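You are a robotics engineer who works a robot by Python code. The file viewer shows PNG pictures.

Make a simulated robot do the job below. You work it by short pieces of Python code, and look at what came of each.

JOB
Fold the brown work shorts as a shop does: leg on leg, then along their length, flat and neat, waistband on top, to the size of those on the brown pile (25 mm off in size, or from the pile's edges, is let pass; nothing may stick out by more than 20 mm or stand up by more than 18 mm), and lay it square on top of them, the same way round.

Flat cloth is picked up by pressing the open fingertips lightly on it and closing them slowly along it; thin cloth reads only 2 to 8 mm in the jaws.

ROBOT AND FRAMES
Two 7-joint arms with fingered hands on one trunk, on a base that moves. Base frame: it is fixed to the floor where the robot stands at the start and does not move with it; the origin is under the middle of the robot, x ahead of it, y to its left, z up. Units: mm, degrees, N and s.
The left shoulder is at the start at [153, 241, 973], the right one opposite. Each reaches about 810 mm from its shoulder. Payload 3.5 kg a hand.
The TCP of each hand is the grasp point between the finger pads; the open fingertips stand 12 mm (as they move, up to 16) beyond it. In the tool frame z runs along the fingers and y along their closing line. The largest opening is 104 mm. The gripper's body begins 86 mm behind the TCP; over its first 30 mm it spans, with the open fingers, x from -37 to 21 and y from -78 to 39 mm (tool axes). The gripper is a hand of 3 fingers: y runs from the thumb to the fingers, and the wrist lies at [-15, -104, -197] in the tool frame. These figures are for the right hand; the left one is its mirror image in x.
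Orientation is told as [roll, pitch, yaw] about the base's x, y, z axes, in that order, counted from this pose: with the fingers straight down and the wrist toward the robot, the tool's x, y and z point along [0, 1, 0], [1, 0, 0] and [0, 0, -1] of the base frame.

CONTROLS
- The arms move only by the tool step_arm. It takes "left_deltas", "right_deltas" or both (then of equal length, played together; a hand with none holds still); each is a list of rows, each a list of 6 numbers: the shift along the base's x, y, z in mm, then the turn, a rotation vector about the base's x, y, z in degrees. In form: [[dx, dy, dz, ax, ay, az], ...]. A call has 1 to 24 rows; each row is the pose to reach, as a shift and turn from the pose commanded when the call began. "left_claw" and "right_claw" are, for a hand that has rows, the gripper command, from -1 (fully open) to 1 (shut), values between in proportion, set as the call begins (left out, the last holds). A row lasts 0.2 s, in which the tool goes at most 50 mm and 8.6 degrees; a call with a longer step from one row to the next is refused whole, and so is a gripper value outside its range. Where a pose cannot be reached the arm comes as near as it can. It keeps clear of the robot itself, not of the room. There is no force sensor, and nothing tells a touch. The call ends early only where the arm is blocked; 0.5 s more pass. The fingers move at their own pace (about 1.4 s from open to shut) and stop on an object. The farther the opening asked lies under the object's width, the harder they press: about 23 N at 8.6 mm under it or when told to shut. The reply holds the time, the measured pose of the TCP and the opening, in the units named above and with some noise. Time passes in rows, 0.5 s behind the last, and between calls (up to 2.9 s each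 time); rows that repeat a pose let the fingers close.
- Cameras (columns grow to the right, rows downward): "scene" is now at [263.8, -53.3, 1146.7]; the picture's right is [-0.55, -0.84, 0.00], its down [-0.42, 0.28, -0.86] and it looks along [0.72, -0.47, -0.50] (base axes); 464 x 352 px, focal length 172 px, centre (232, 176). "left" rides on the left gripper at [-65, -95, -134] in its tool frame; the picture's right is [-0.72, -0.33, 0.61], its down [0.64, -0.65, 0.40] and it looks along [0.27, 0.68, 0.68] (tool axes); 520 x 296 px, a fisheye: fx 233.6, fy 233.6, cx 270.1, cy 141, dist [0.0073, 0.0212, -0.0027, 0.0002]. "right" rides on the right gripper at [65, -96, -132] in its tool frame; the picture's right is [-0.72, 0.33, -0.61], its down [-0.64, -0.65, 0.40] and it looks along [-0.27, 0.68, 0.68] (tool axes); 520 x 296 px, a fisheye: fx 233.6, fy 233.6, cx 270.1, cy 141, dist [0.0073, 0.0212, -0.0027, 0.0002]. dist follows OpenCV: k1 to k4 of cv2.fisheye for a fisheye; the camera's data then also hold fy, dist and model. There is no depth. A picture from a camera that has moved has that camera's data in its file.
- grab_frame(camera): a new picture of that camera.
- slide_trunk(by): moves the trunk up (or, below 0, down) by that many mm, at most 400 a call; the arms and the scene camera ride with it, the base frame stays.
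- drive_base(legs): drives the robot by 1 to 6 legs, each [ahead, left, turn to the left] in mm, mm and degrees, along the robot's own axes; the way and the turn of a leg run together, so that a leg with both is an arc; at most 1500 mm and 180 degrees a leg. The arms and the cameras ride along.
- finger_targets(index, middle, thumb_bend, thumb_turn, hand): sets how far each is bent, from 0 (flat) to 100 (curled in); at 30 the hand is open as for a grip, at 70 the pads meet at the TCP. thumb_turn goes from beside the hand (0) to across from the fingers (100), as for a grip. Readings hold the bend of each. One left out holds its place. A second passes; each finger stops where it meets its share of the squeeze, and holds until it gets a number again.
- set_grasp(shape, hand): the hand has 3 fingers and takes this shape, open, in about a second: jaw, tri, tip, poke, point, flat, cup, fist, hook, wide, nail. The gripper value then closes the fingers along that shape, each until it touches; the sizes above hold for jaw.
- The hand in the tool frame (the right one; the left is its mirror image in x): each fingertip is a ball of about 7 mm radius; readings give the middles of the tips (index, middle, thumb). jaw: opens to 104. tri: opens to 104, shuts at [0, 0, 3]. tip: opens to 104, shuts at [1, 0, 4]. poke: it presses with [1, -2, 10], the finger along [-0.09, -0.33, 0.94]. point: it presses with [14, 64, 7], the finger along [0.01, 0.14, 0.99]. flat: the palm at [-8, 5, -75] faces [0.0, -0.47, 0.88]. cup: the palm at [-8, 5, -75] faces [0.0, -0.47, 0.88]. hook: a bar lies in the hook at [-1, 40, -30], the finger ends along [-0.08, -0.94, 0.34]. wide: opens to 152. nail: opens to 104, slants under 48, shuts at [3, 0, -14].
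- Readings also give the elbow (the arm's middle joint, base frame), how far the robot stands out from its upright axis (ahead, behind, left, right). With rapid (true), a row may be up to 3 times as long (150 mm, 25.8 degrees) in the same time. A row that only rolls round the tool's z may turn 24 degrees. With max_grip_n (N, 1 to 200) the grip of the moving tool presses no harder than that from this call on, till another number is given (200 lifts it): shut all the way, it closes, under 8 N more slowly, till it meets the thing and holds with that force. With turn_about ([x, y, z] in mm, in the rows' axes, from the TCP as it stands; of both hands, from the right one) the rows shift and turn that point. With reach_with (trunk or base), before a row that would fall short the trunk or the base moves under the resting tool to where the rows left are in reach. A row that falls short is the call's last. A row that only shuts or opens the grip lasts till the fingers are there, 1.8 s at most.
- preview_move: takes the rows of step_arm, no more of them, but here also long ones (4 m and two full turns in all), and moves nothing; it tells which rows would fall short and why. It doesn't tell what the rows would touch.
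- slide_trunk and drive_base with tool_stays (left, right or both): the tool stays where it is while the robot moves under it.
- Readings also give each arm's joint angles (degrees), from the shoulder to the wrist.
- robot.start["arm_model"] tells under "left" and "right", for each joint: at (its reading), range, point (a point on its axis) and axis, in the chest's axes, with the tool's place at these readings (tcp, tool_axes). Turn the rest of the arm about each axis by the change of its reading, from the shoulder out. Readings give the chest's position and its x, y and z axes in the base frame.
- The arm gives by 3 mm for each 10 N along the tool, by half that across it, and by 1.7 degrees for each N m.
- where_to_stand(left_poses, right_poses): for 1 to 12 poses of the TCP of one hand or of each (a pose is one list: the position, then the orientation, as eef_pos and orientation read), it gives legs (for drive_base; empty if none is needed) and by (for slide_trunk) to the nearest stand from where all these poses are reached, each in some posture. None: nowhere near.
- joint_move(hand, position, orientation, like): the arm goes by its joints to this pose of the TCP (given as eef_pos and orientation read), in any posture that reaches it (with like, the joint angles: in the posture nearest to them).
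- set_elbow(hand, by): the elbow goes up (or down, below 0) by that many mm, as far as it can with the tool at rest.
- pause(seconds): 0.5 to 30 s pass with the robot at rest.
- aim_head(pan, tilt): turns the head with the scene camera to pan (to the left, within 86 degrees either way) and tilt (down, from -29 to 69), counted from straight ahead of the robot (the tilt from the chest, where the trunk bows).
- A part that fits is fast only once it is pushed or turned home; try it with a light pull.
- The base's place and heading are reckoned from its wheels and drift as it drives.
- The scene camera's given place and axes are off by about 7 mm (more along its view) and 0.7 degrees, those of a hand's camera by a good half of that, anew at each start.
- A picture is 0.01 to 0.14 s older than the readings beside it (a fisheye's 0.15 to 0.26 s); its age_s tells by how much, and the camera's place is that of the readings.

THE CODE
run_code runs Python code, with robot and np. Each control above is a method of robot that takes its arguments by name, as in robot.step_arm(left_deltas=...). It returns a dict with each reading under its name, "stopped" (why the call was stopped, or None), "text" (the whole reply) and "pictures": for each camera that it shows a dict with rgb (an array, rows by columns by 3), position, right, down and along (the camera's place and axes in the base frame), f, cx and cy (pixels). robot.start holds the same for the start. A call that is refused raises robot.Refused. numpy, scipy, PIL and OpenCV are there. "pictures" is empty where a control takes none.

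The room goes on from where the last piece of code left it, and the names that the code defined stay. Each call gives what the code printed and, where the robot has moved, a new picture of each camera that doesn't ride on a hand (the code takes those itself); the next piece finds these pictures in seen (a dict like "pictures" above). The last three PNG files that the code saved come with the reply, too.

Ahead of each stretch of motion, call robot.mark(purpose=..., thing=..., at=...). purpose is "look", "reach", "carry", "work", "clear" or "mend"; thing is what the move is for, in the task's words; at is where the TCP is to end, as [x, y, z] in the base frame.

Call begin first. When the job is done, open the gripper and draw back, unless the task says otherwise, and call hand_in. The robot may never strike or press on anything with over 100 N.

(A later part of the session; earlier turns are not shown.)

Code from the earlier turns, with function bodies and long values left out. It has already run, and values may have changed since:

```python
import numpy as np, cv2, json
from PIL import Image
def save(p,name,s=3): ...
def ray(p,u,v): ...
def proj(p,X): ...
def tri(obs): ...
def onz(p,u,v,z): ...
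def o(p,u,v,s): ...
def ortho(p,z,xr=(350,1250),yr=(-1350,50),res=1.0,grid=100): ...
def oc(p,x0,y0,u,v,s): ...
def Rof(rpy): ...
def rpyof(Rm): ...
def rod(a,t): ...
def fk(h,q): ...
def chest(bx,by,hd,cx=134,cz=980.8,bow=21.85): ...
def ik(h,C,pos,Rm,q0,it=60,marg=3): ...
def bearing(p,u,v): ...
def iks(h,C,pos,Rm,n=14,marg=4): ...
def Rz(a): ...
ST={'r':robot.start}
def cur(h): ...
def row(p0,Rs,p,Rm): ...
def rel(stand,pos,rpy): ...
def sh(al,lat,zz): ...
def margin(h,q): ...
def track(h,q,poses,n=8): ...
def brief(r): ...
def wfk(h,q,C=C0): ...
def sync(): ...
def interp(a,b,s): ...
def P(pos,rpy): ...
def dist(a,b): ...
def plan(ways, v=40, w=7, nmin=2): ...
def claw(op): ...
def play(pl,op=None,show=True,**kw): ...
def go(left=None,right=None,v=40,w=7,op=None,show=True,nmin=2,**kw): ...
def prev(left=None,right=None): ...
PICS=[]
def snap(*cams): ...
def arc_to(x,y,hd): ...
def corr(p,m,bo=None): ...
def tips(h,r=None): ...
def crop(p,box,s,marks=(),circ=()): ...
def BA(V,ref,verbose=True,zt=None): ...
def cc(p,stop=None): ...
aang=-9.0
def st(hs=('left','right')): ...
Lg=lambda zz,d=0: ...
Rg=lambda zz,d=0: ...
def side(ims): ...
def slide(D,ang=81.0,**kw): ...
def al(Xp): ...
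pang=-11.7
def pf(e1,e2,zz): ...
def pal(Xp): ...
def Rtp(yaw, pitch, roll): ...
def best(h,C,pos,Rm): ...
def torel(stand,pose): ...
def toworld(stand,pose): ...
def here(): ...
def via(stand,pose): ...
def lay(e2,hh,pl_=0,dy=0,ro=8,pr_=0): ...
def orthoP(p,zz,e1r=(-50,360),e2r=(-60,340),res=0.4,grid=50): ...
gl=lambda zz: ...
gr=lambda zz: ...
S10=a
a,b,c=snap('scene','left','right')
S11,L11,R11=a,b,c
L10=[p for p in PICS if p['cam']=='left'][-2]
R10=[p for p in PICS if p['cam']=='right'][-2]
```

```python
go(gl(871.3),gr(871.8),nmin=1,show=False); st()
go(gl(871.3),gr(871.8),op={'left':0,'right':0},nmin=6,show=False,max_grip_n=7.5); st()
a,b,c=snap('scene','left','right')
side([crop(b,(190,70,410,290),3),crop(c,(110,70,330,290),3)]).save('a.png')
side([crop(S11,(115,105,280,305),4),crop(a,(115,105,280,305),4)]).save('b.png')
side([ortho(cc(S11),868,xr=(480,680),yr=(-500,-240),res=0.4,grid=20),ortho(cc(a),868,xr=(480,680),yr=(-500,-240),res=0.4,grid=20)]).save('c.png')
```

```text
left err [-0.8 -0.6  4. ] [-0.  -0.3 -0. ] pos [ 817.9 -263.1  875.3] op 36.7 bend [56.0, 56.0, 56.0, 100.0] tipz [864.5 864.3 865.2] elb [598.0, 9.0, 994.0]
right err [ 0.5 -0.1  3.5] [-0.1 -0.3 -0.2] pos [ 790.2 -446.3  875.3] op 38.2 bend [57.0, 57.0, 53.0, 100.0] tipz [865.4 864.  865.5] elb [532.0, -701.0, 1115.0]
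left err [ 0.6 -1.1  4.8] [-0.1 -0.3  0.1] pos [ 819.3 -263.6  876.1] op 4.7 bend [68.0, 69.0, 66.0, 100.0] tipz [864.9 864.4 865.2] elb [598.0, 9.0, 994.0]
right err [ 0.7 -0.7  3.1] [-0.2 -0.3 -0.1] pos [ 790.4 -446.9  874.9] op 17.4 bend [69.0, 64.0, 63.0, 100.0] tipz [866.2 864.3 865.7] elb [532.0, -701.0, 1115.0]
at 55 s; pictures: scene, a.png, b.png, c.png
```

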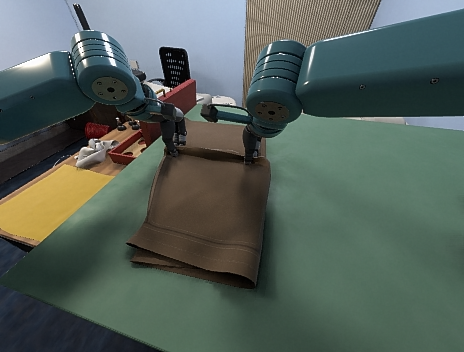

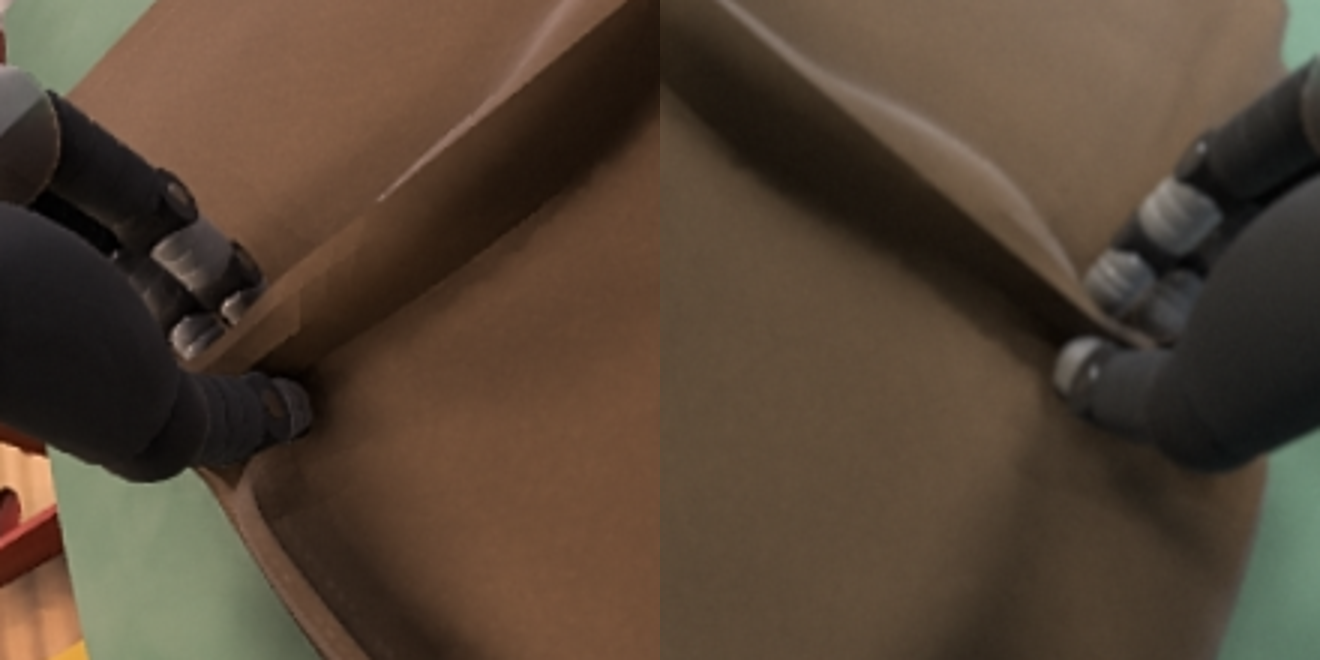

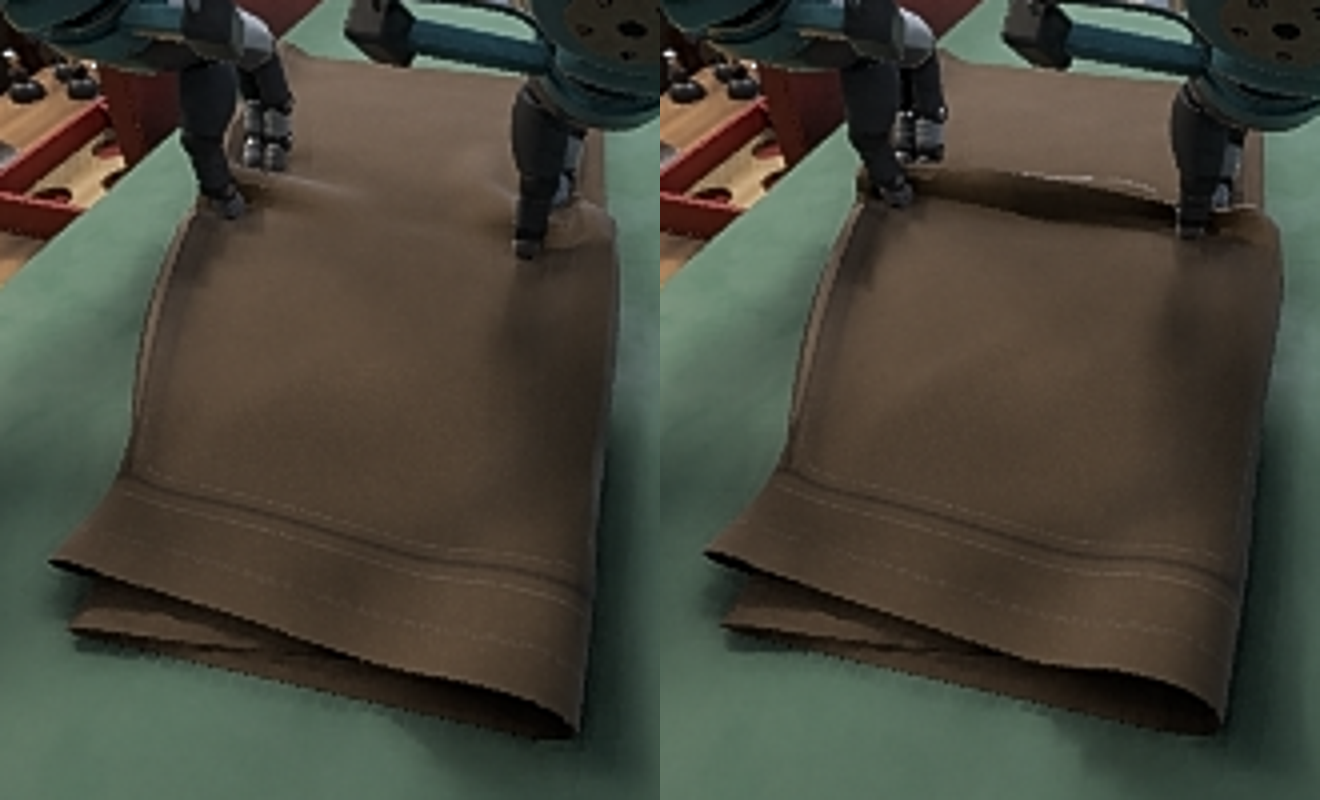

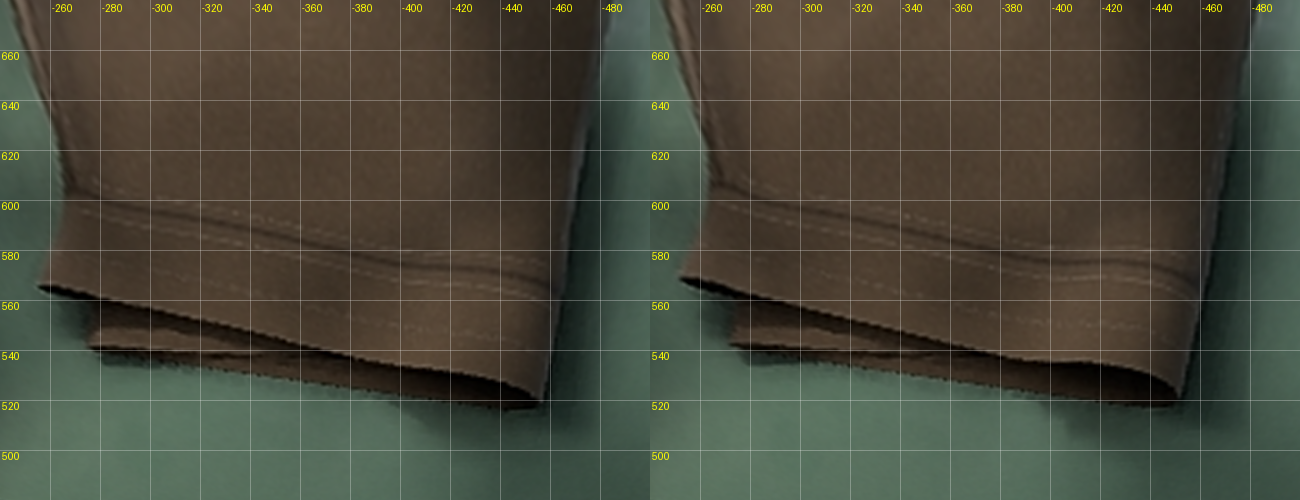

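```python
S12,L12,R12=a,b,c
save(L12,'a.png',3); save(R12,'b.png',3)
side([ortho(cc(p),868,xr=(900,1060),yr=(-520,-220),res=0.6,grid=20) for p in (R10,R11,R12)]).save('c.png')
```

```text
at 55 s; pictures: a.png, b.png, c.png
```

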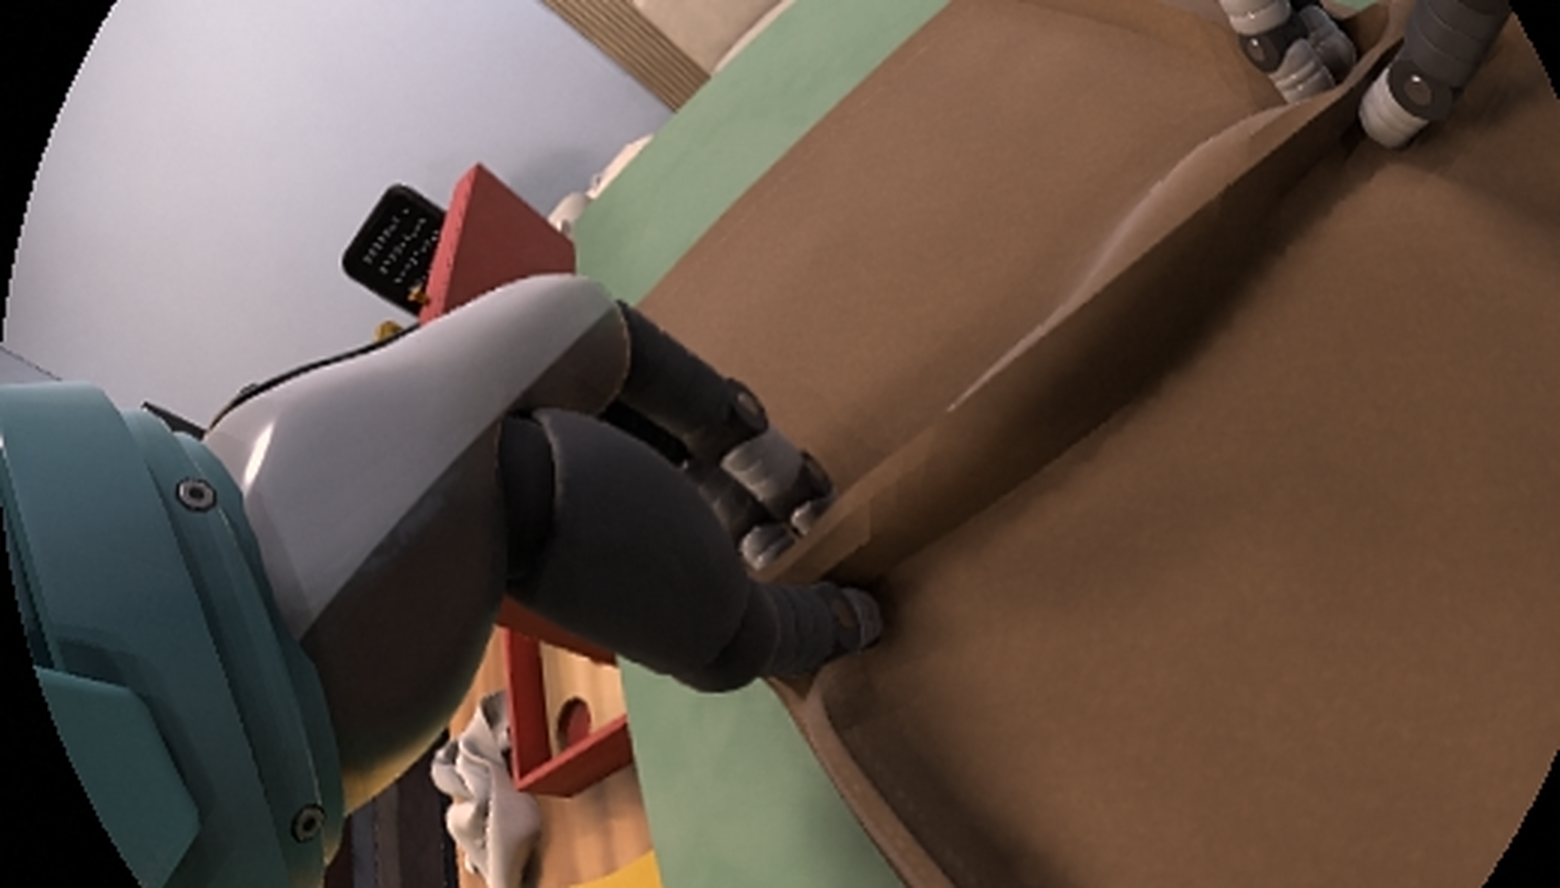

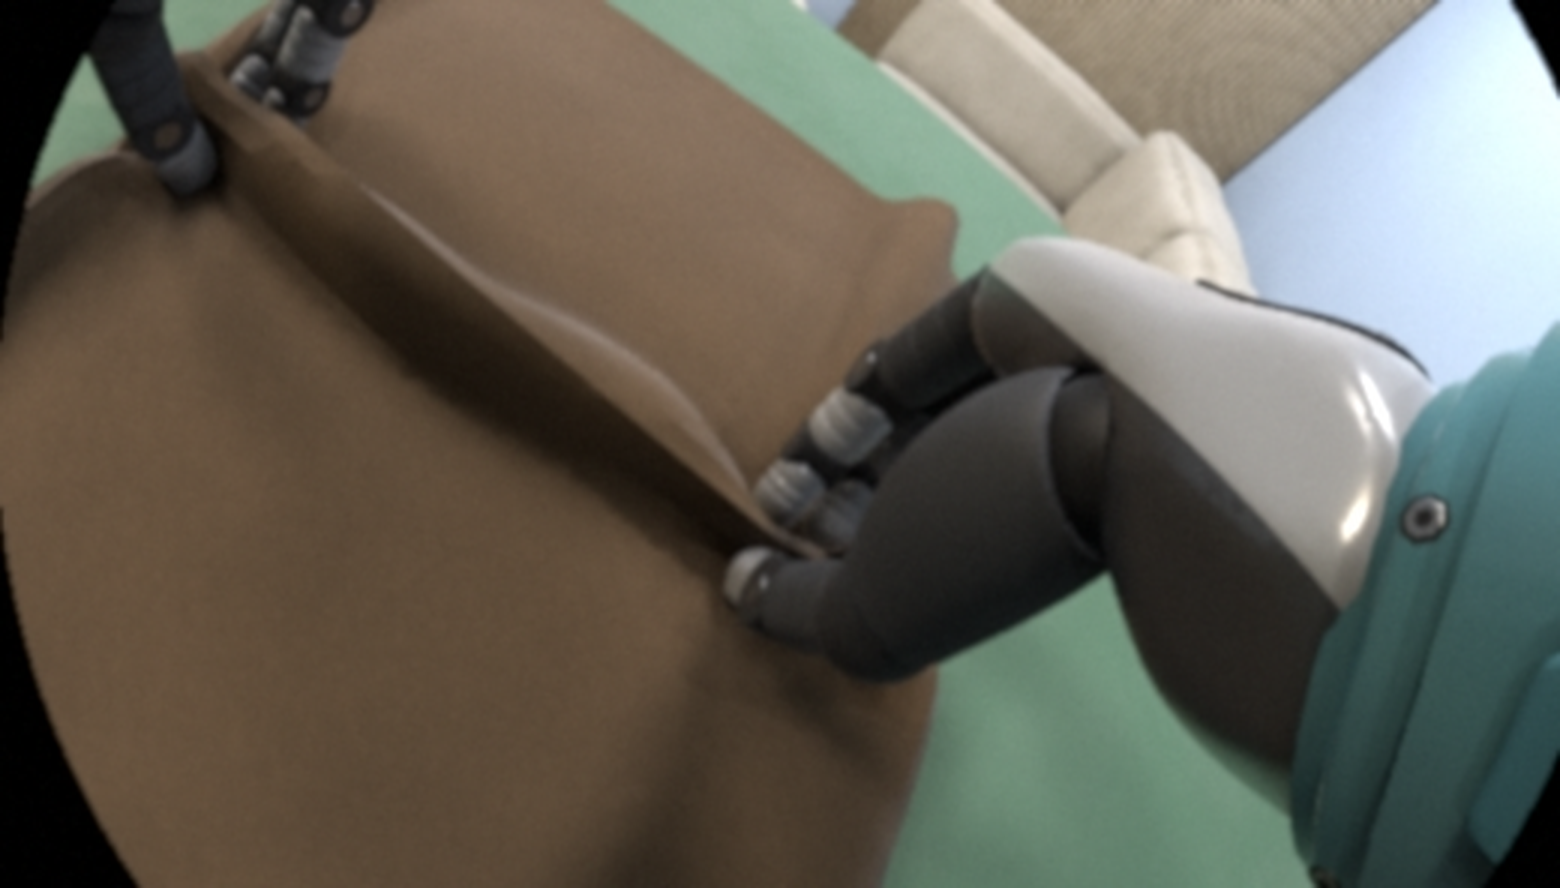

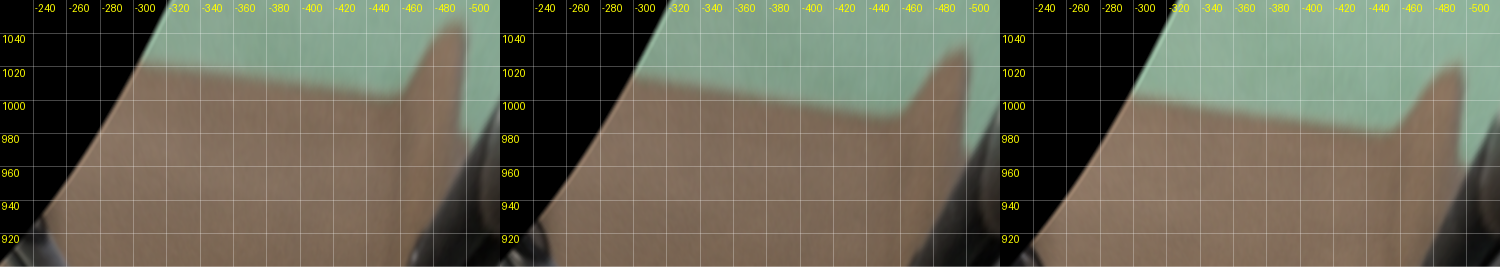

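```python
go(gl(873),gr(873.3),op={'left':0,'right':0},nmin=4,show=False,max_grip_n=200); st()
go(gl(915),gr(915),v=12,show=False); st()
a,b,c=snap('scene','left','right'); S13,L13,R13=a,b,c
side([crop(b,(130,0,520,296),2),crop(c,(0,0,390,296),2)]).save('a.png')
side([crop(S12,(115,95,280,305),4),crop(a,(115,95,280,305),4)]).save('b.png')
side([ortho(cc(S12),868,xr=(480,680),yr=(-500,-240),res=0.4,grid=20),ortho(cc(a),868,xr=(480,680),yr=(-500,-240),res=0.4,grid=20)]).save('c.png')
```

```text
left err [-0.6 -0.9  3.9] [-0.1 -0.1 -0. ] pos [ 818.1 -263.4  876.9] op 0.0 bend [71.0, 71.0, 66.0, 100.0] tipz [865.8 866.6 867.4] elb [598.0, 9.0, 994.0]
right err [-0.2 -0.5  1.9] [-0.1 -0.2 -0.1] pos [ 789.5 -446.7  875.2] op 6.6 bend [70.0, 70.0, 67.0, 100.0] tipz [865.6 863.6 866.9] elb [532.0, -701.0, 1116.0]
left err [ 0.2 -0.7  0.3] [0.  0.1 0.1] pos [ 818.9 -263.2  915.3] op 0.0 bend [71.0, 71.0, 67.0, 100.0] tipz [904.  904.6 904.6] elb [602.0, 2.0, 1013.0]
right err [-0.3  0.2  0.4] [-0.1  0.  -0.2] pos [ 789.4 -446.   915.4] op 0.5 bend [71.0, 70.0, 69.0, 100.0] tipz [906.7 904.5 907.3] elb [523.0, -699.0, 1131.0]
at 58 s; pictures: scene, a.png, b.png, c.png
```

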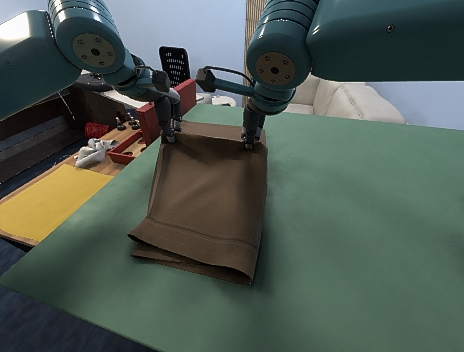

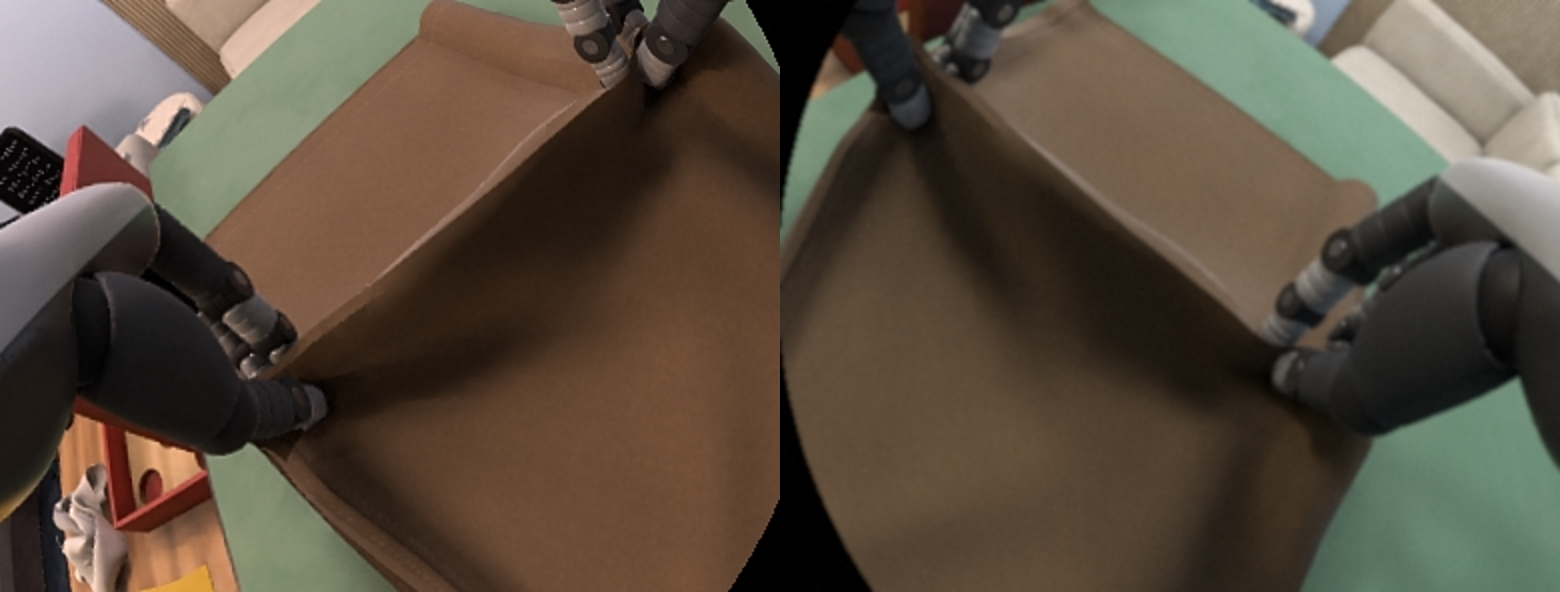

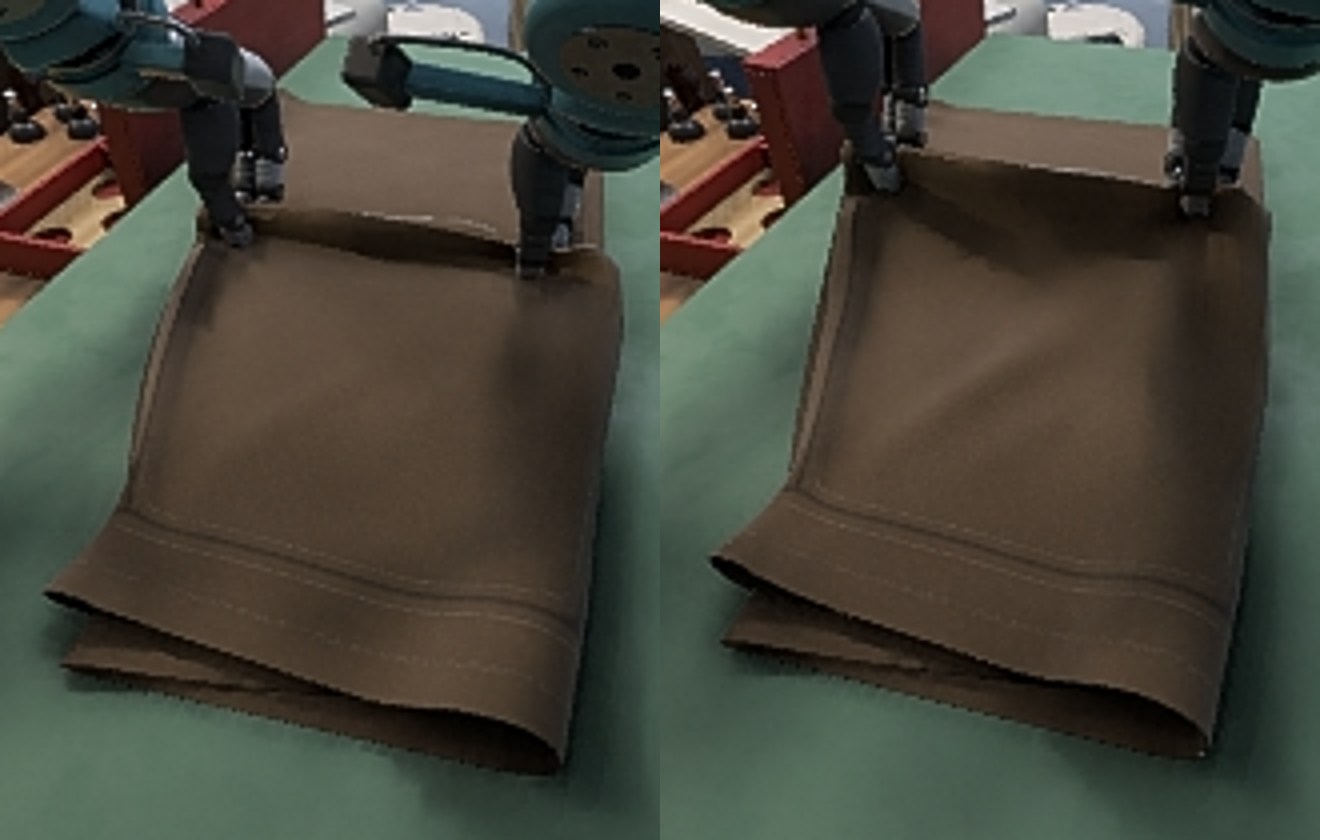

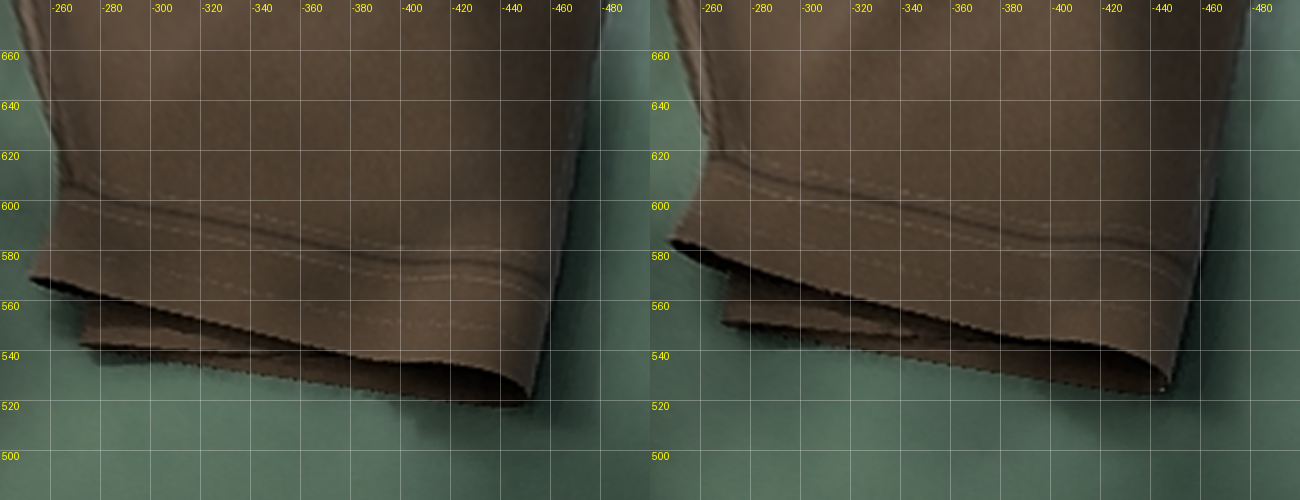

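```python
def bright(im,g=1.7): return Image.fromarray(np.clip(np.array(im)*g,0,255).astype(np.uint8))
side([bright(crop(L12,(235,170,365,296),6)),bright(crop(L13,(235,170,365,296),6))]).save('a.png')
side([bright(crop(R12,(0,0,120,110),6)),bright(crop(R13,(0,0,120,110),6))]).save('b.png')
print(ST['r']['left_fingertips'],ST['r']['right_fingertips'])
```

```text
[[-6.0, 3.8, 4.3], [8.6, 4.1, 3.7], [0.0, -14.0, 3.7]] [[12.8, 3.4, 3.3], [-11.9, 6.6, 2.6], [0.4, -4.8, 1.1]]
at 58 s; pictures: a.png, b.png
```

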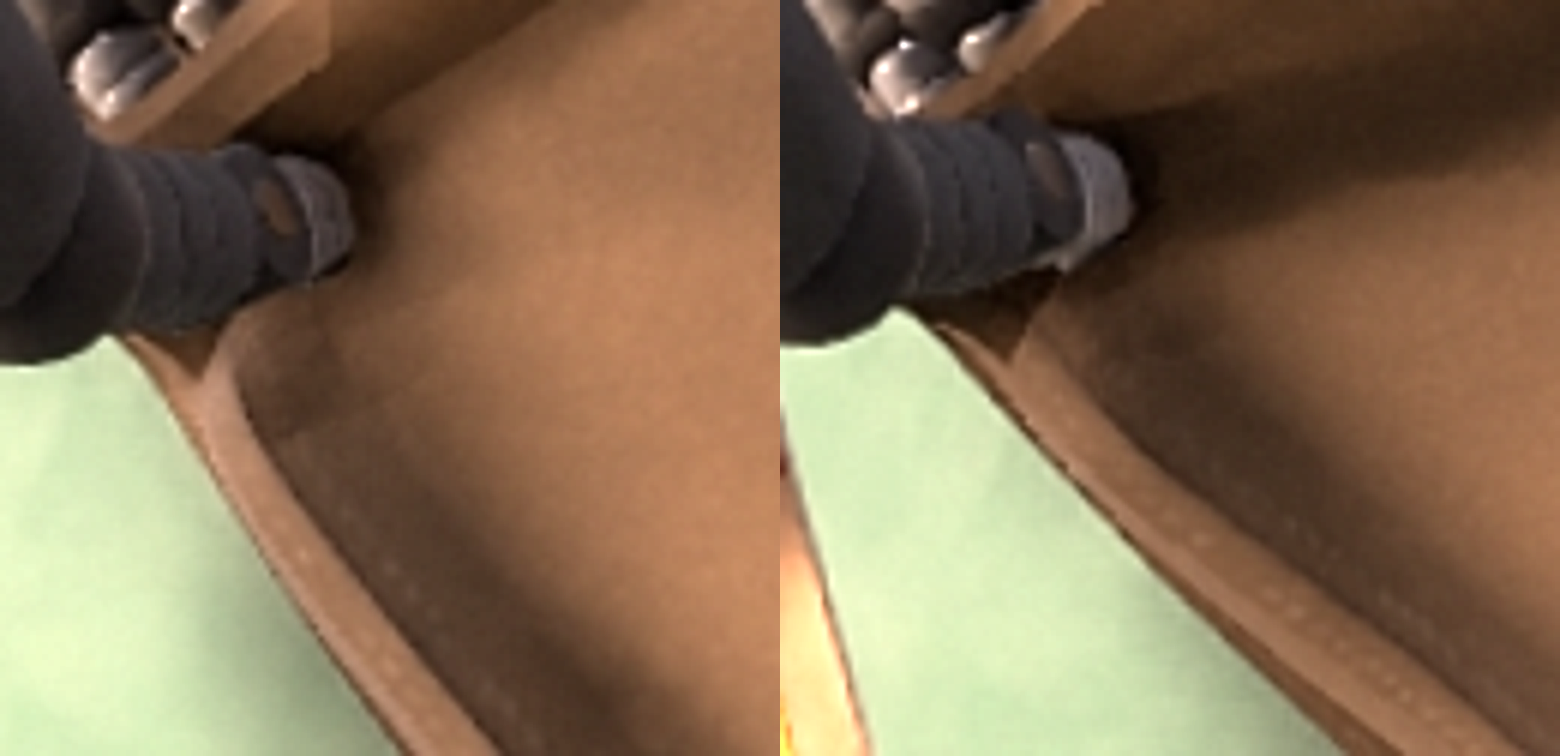

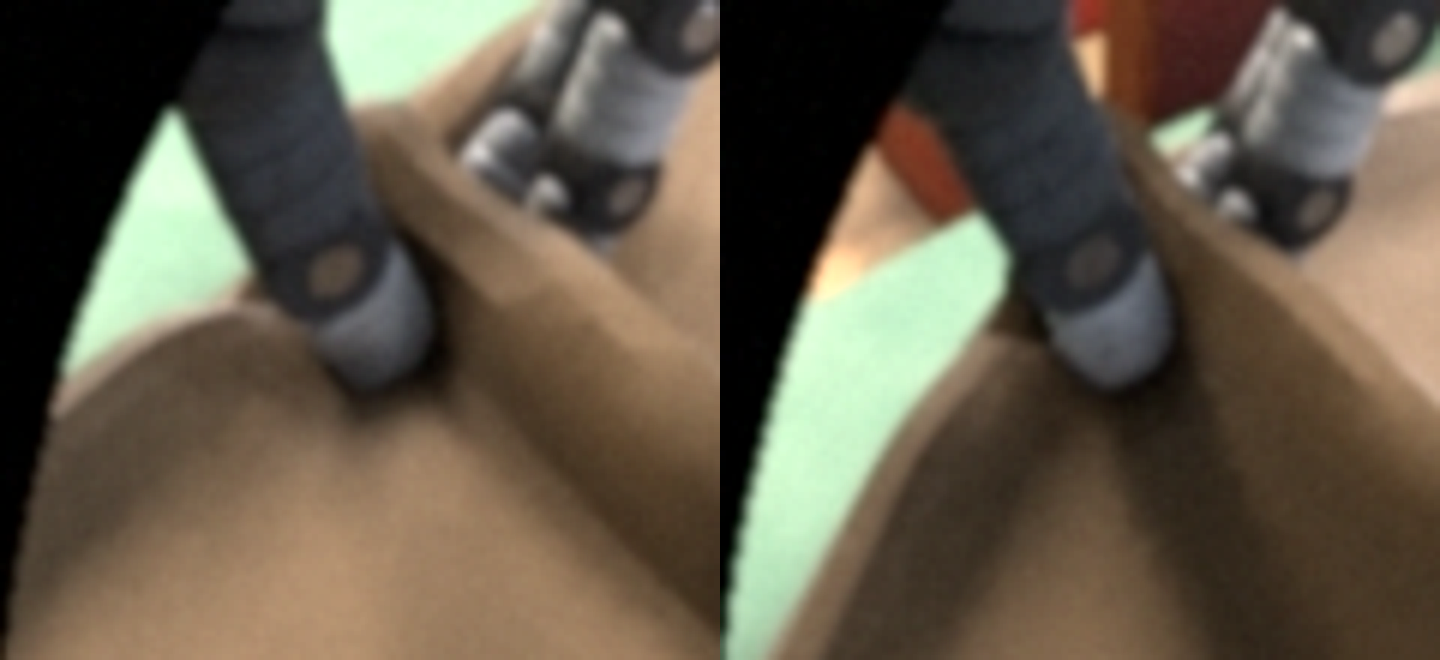

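```python
robot.mark(purpose="work",thing="fold the shorts along their length by lifting at the fold line",at=[float(x) for x in sh(268,250,1000)])
go(P(sh(268,251,1000),[0,-5,aang]),P(sh(268,64,1000),[8,-5,aang]),v=18,show=False); st()
print(ST['r']['left_fingertips'],ST['r']['right_fingertips'])
a,b,c=snap('scene','left','right'); S14,L14,R14=a,b,c
side([bright(crop(b,(130,0,520,296),2),1.3),bright(crop(c,(0,0,390,296),2),1.3)]).save('a.png')
bright(crop(a,(115,60,300,275),5),1.4).save('b.png')
```

```text
left err [ 0.  -1.1  0.2] [-0.1  0.1 -0. ] pos [ 814.  -261.8 1000.2] op 0.0 bend [71.0, 71.0, 67.0, 100.0] tipz [989.3 989.8 988. ] elb [601.0, -7.0, 1044.1]
right err [ 0.6 -0.1  0. ] [-0.  -0.1  0.2] pos [ 785.3 -445.5 1000. ] op 0.4 bend [71.0, 70.0, 69.0, 100.0] tipz [991.8 989.4 991.5] elb [501.0, -699.0, 1162.0]
[[-6.0, 3.8, 4.3], [8.6, 4.1, 3.7], [-1.0, -13.6, 4.1]] [[12.8, 3.4, 3.3], [-11.9, 6.6, 2.6], [0.4, -4.8, 1.1]]
at 60 s; pictures: scene, a.png, b.png
```

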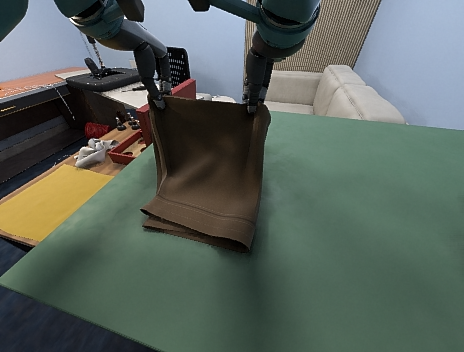

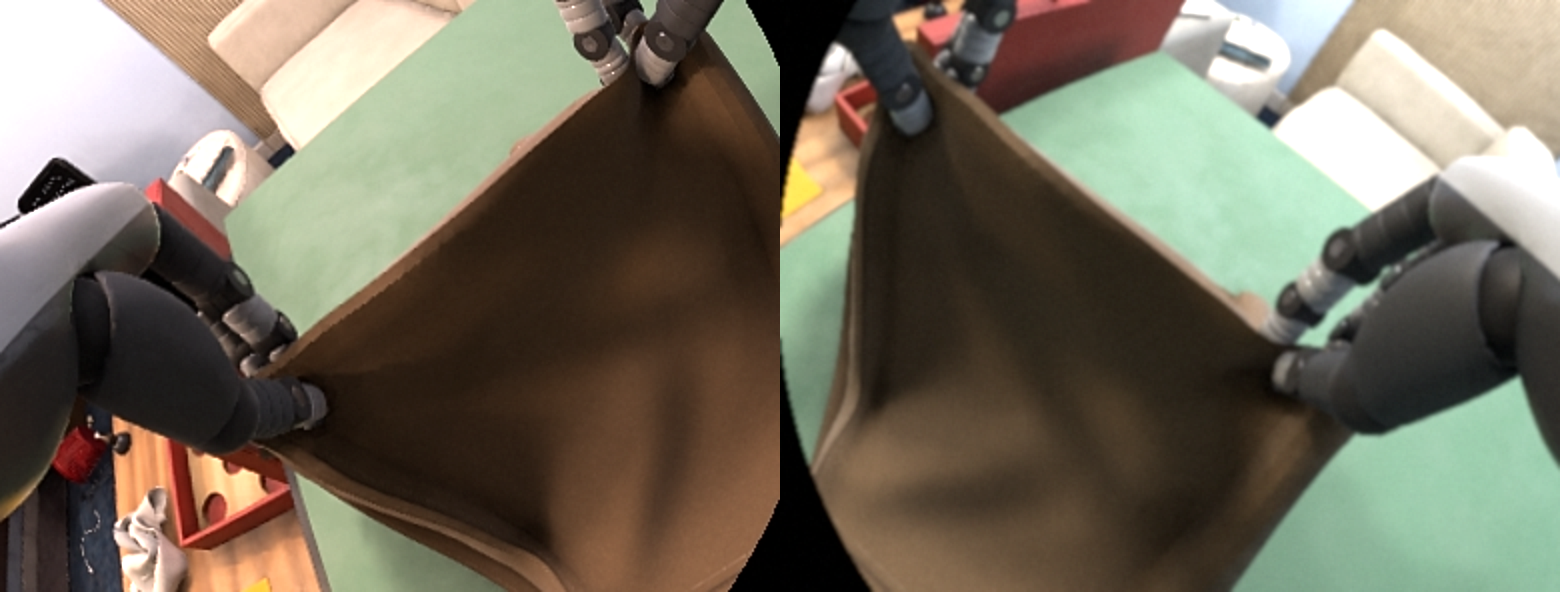

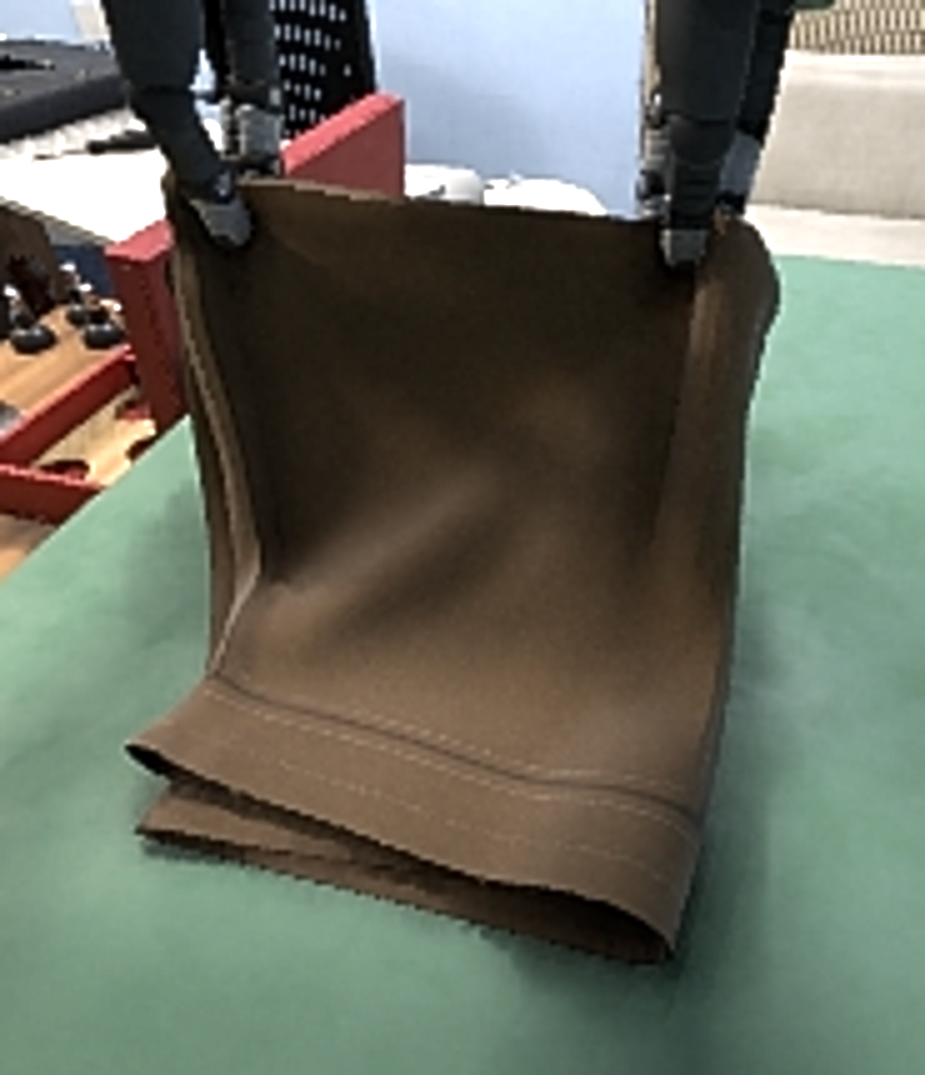

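```python
def pair(mid,yaw,pl_,pr_,ro,dy=0,sep=187,rl=0):
    n=np.array([-np.sin(np.radians(yaw)),np.cos(np.radians(yaw)),0]); mid=np.array(mid,float)
    return P(mid+n*sep/2,[rl,pl_,yaw]),P(mid-n*sep/2,[ro,pr_,yaw+dy])
E1=142.5
def lay(e2,hh,pl_=0,dy=0,ro=8,pr_=0,dyaw=0,e1=None): return pair(pf(E1 if e1 is None else e1,e2,887+hh),pang-90+dyaw,pl_,pr_,ro,dy)
hx=here(); Bq=(hx[0],hx[1],-62)
first=lay(350,255,-20,16,28,-5)
fl,fr=via(Bq,first[0]),via(Bq,first[1]); fm=(fl[0]+fr[0])/2; fy=pang-90+62+hx[2]
print(fl[0].round(0),fr[0].round(0),fy)
m1=sh(225,157,1085)
w1=pair(m1,aang,-14,-12,12); w2=pair(np.r_[(m1[:2]+fm[:2])/2,1135],(aang+fy)/2,-20,-12,20,6)
lays=[first,lay(290,222,-18,12,24,-5),lay(225,175,-14,8,18,-5),lay(110,95,-5,0,10,0),lay(20,30)]
Lw=[w1[0],w2[0]]+[via(Bq,x[0]) for x in lays]; Rw=[w1[1],w2[1]]+[via(Bq,x[1]) for x in lays]
prev(Lw,Rw)
```

```text
[ 742. -222. 1142.] [ 595. -337. 1142.] -51.900000000000006
every row is in reach
left fingertips at the last pose, as now bent (base frame): [[943.0, -488.0, 913.0], [955.0, -479.0, 913.0], [936.0, -471.0, 913.0]]
right fingertips at the last pose, as now bent (base frame): [[811.0, -591.0, 916.0], [793.0, -609.0, 912.0], [796.0, -593.0, 916.0]]
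at 60 s; pictures: scene
```

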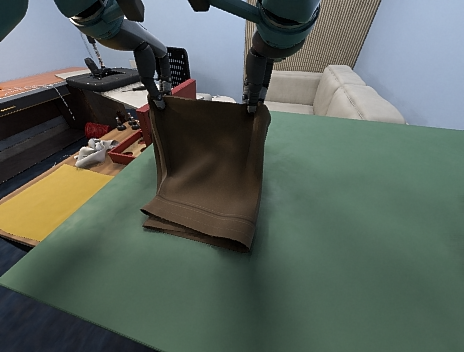

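```python
robot.mark(purpose="carry",thing="the folded shorts to the brown pile",at=[float(x) for x in pf(236,20,917)])
go(Lw[:3],Rw[:3],v=22,w=5,show=False); st()
print(ST['r']['left_fingertips'],ST['r']['right_fingertips'],ST['r']['chest position'])
a,b,c=snap('scene','left','right'); S15,L15,R15=a,b,c
side([bright(crop(b,(130,0,520,296),2),1.3),bright(crop(c,(0,0,390,296),2),1.3)]).save('a.png')
bright(crop(a,(0,0,464,352),3),1.4).save('b.png')
```

```text
left err [-1.3 -0.9  0.1] [-0.  -0.1 -0.2] pos [ 740.9 -222.7 1142.1] op 0.0 bend [70.0, 71.0, 67.0, 100.0] tipz [1132.4 1133.2 1126.2] elb [561.0, 32.0, 1052.0]
right err [ 0.4 -0.2  0. ] [-0.1  0.2 -0.1] pos [ 595.5 -337.4 1142. ] op 0.3 bend [71.0, 70.0, 70.0, 100.0] tipz [1138.3 1127.7 1133.2] elb [429.0, -623.0, 1225.9]
[[-6.0, 3.8, 4.3], [9.2, 4.0, 3.5], [-2.3, -13.8, 4.4]] [[12.8, 3.4, 3.3], [-11.9, 6.6, 2.6], [-0.8, -3.9, 1.2]] [300.5, -419.9, 979.8]
at 64 s; pictures: scene, a.png, b.png
```

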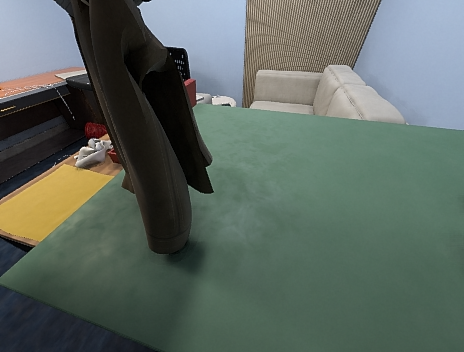

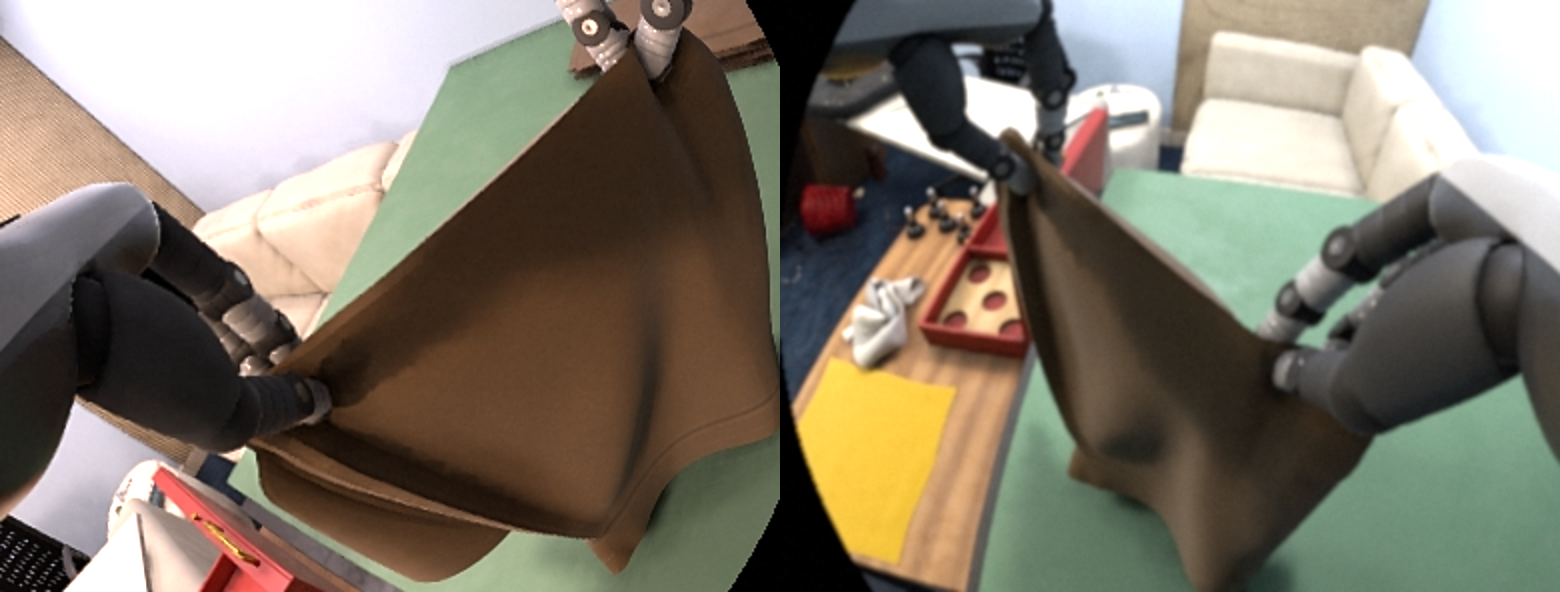

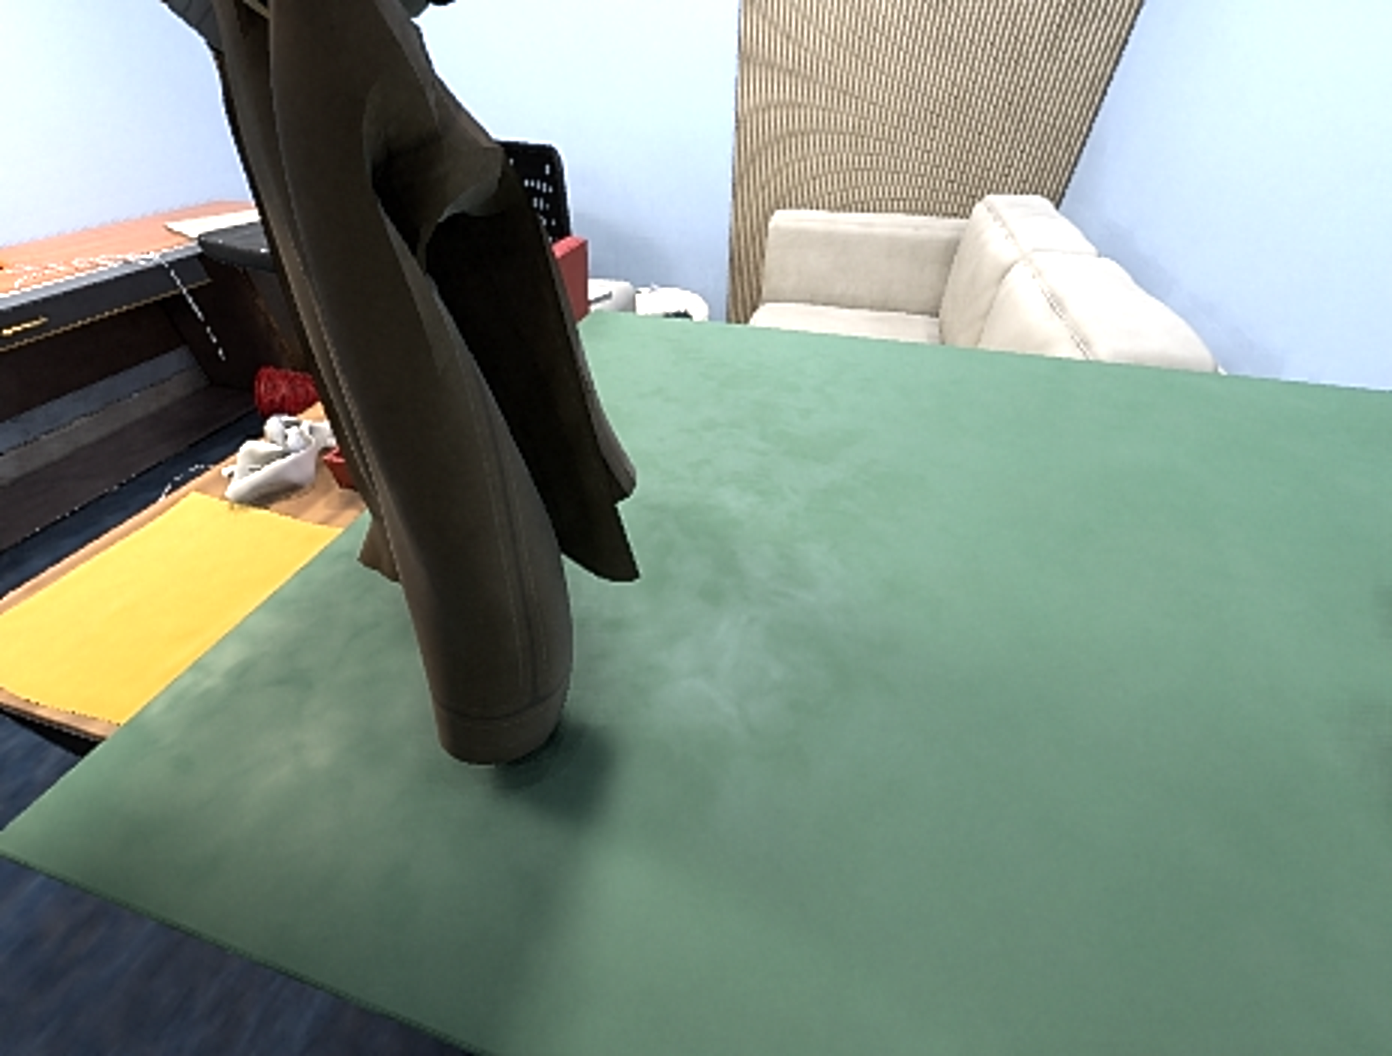

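```python
pl,_=cur('left');pr,_=cur('right'); n=(pl-pr); n[2]=0; n/=np.linalg.norm(n); fw=np.array([n[1],-n[0],0])
q=cc(S15)
def onplane(q,u,v,off):
    d=ray(q,u,v); t=((pr+n*off-q['position'])@n)/(d@n); Xp=q['position']+d*t; return np.round([(Xp-pr)@fw,(Xp-pr)@n,Xp[2]-pr[2]])
for nm,uv in [('outer leg corner',(630,495)),('inner leg corner',(636,578)),('waist centre',(500,765)),('crotch',(500,150)),('inner top',(445,212)),('arch',(372,110))]:
    print(nm,[onplane(q,*o(q,*uv,3)[1:],off) for off in (-45,-25,-5)])
bright(crop(S15,(60,0,230,140),8),3.0).save('a.png')
bright(crop(L15,(220,0,520,296),4),1.8).save('b.png')
bright(crop(R15,(60,40,330,296),4),1.8).save('c.png')
```

```text
outer leg corner [array([  38.,  -45., -124.]), array([  48.,  -25., -141.]), array([  58.,   -5., -159.])]
inner leg corner [array([  37.,  -45., -164.]), array([  46.,  -25., -188.]), array([  56.,   -5., -212.])]
waist centre [array([ -35.,  -45., -234.]), array([ -37.,  -25., -270.]), array([ -39.,   -5., -306.])]
crotch [array([ 19., -45., -29.]), array([ 25., -25., -32.]), array([ 32.,  -5., -34.])]
inner top [array([  6., -45., -38.]), array([ 10., -25., -42.]), array([ 14.,  -5., -46.])]
arch [array([ -1., -45., -23.]), array([  2., -25., -24.]), array([  5.,  -5., -25.])]
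at 64 s; pictures: a.png, b.png, c.png
```

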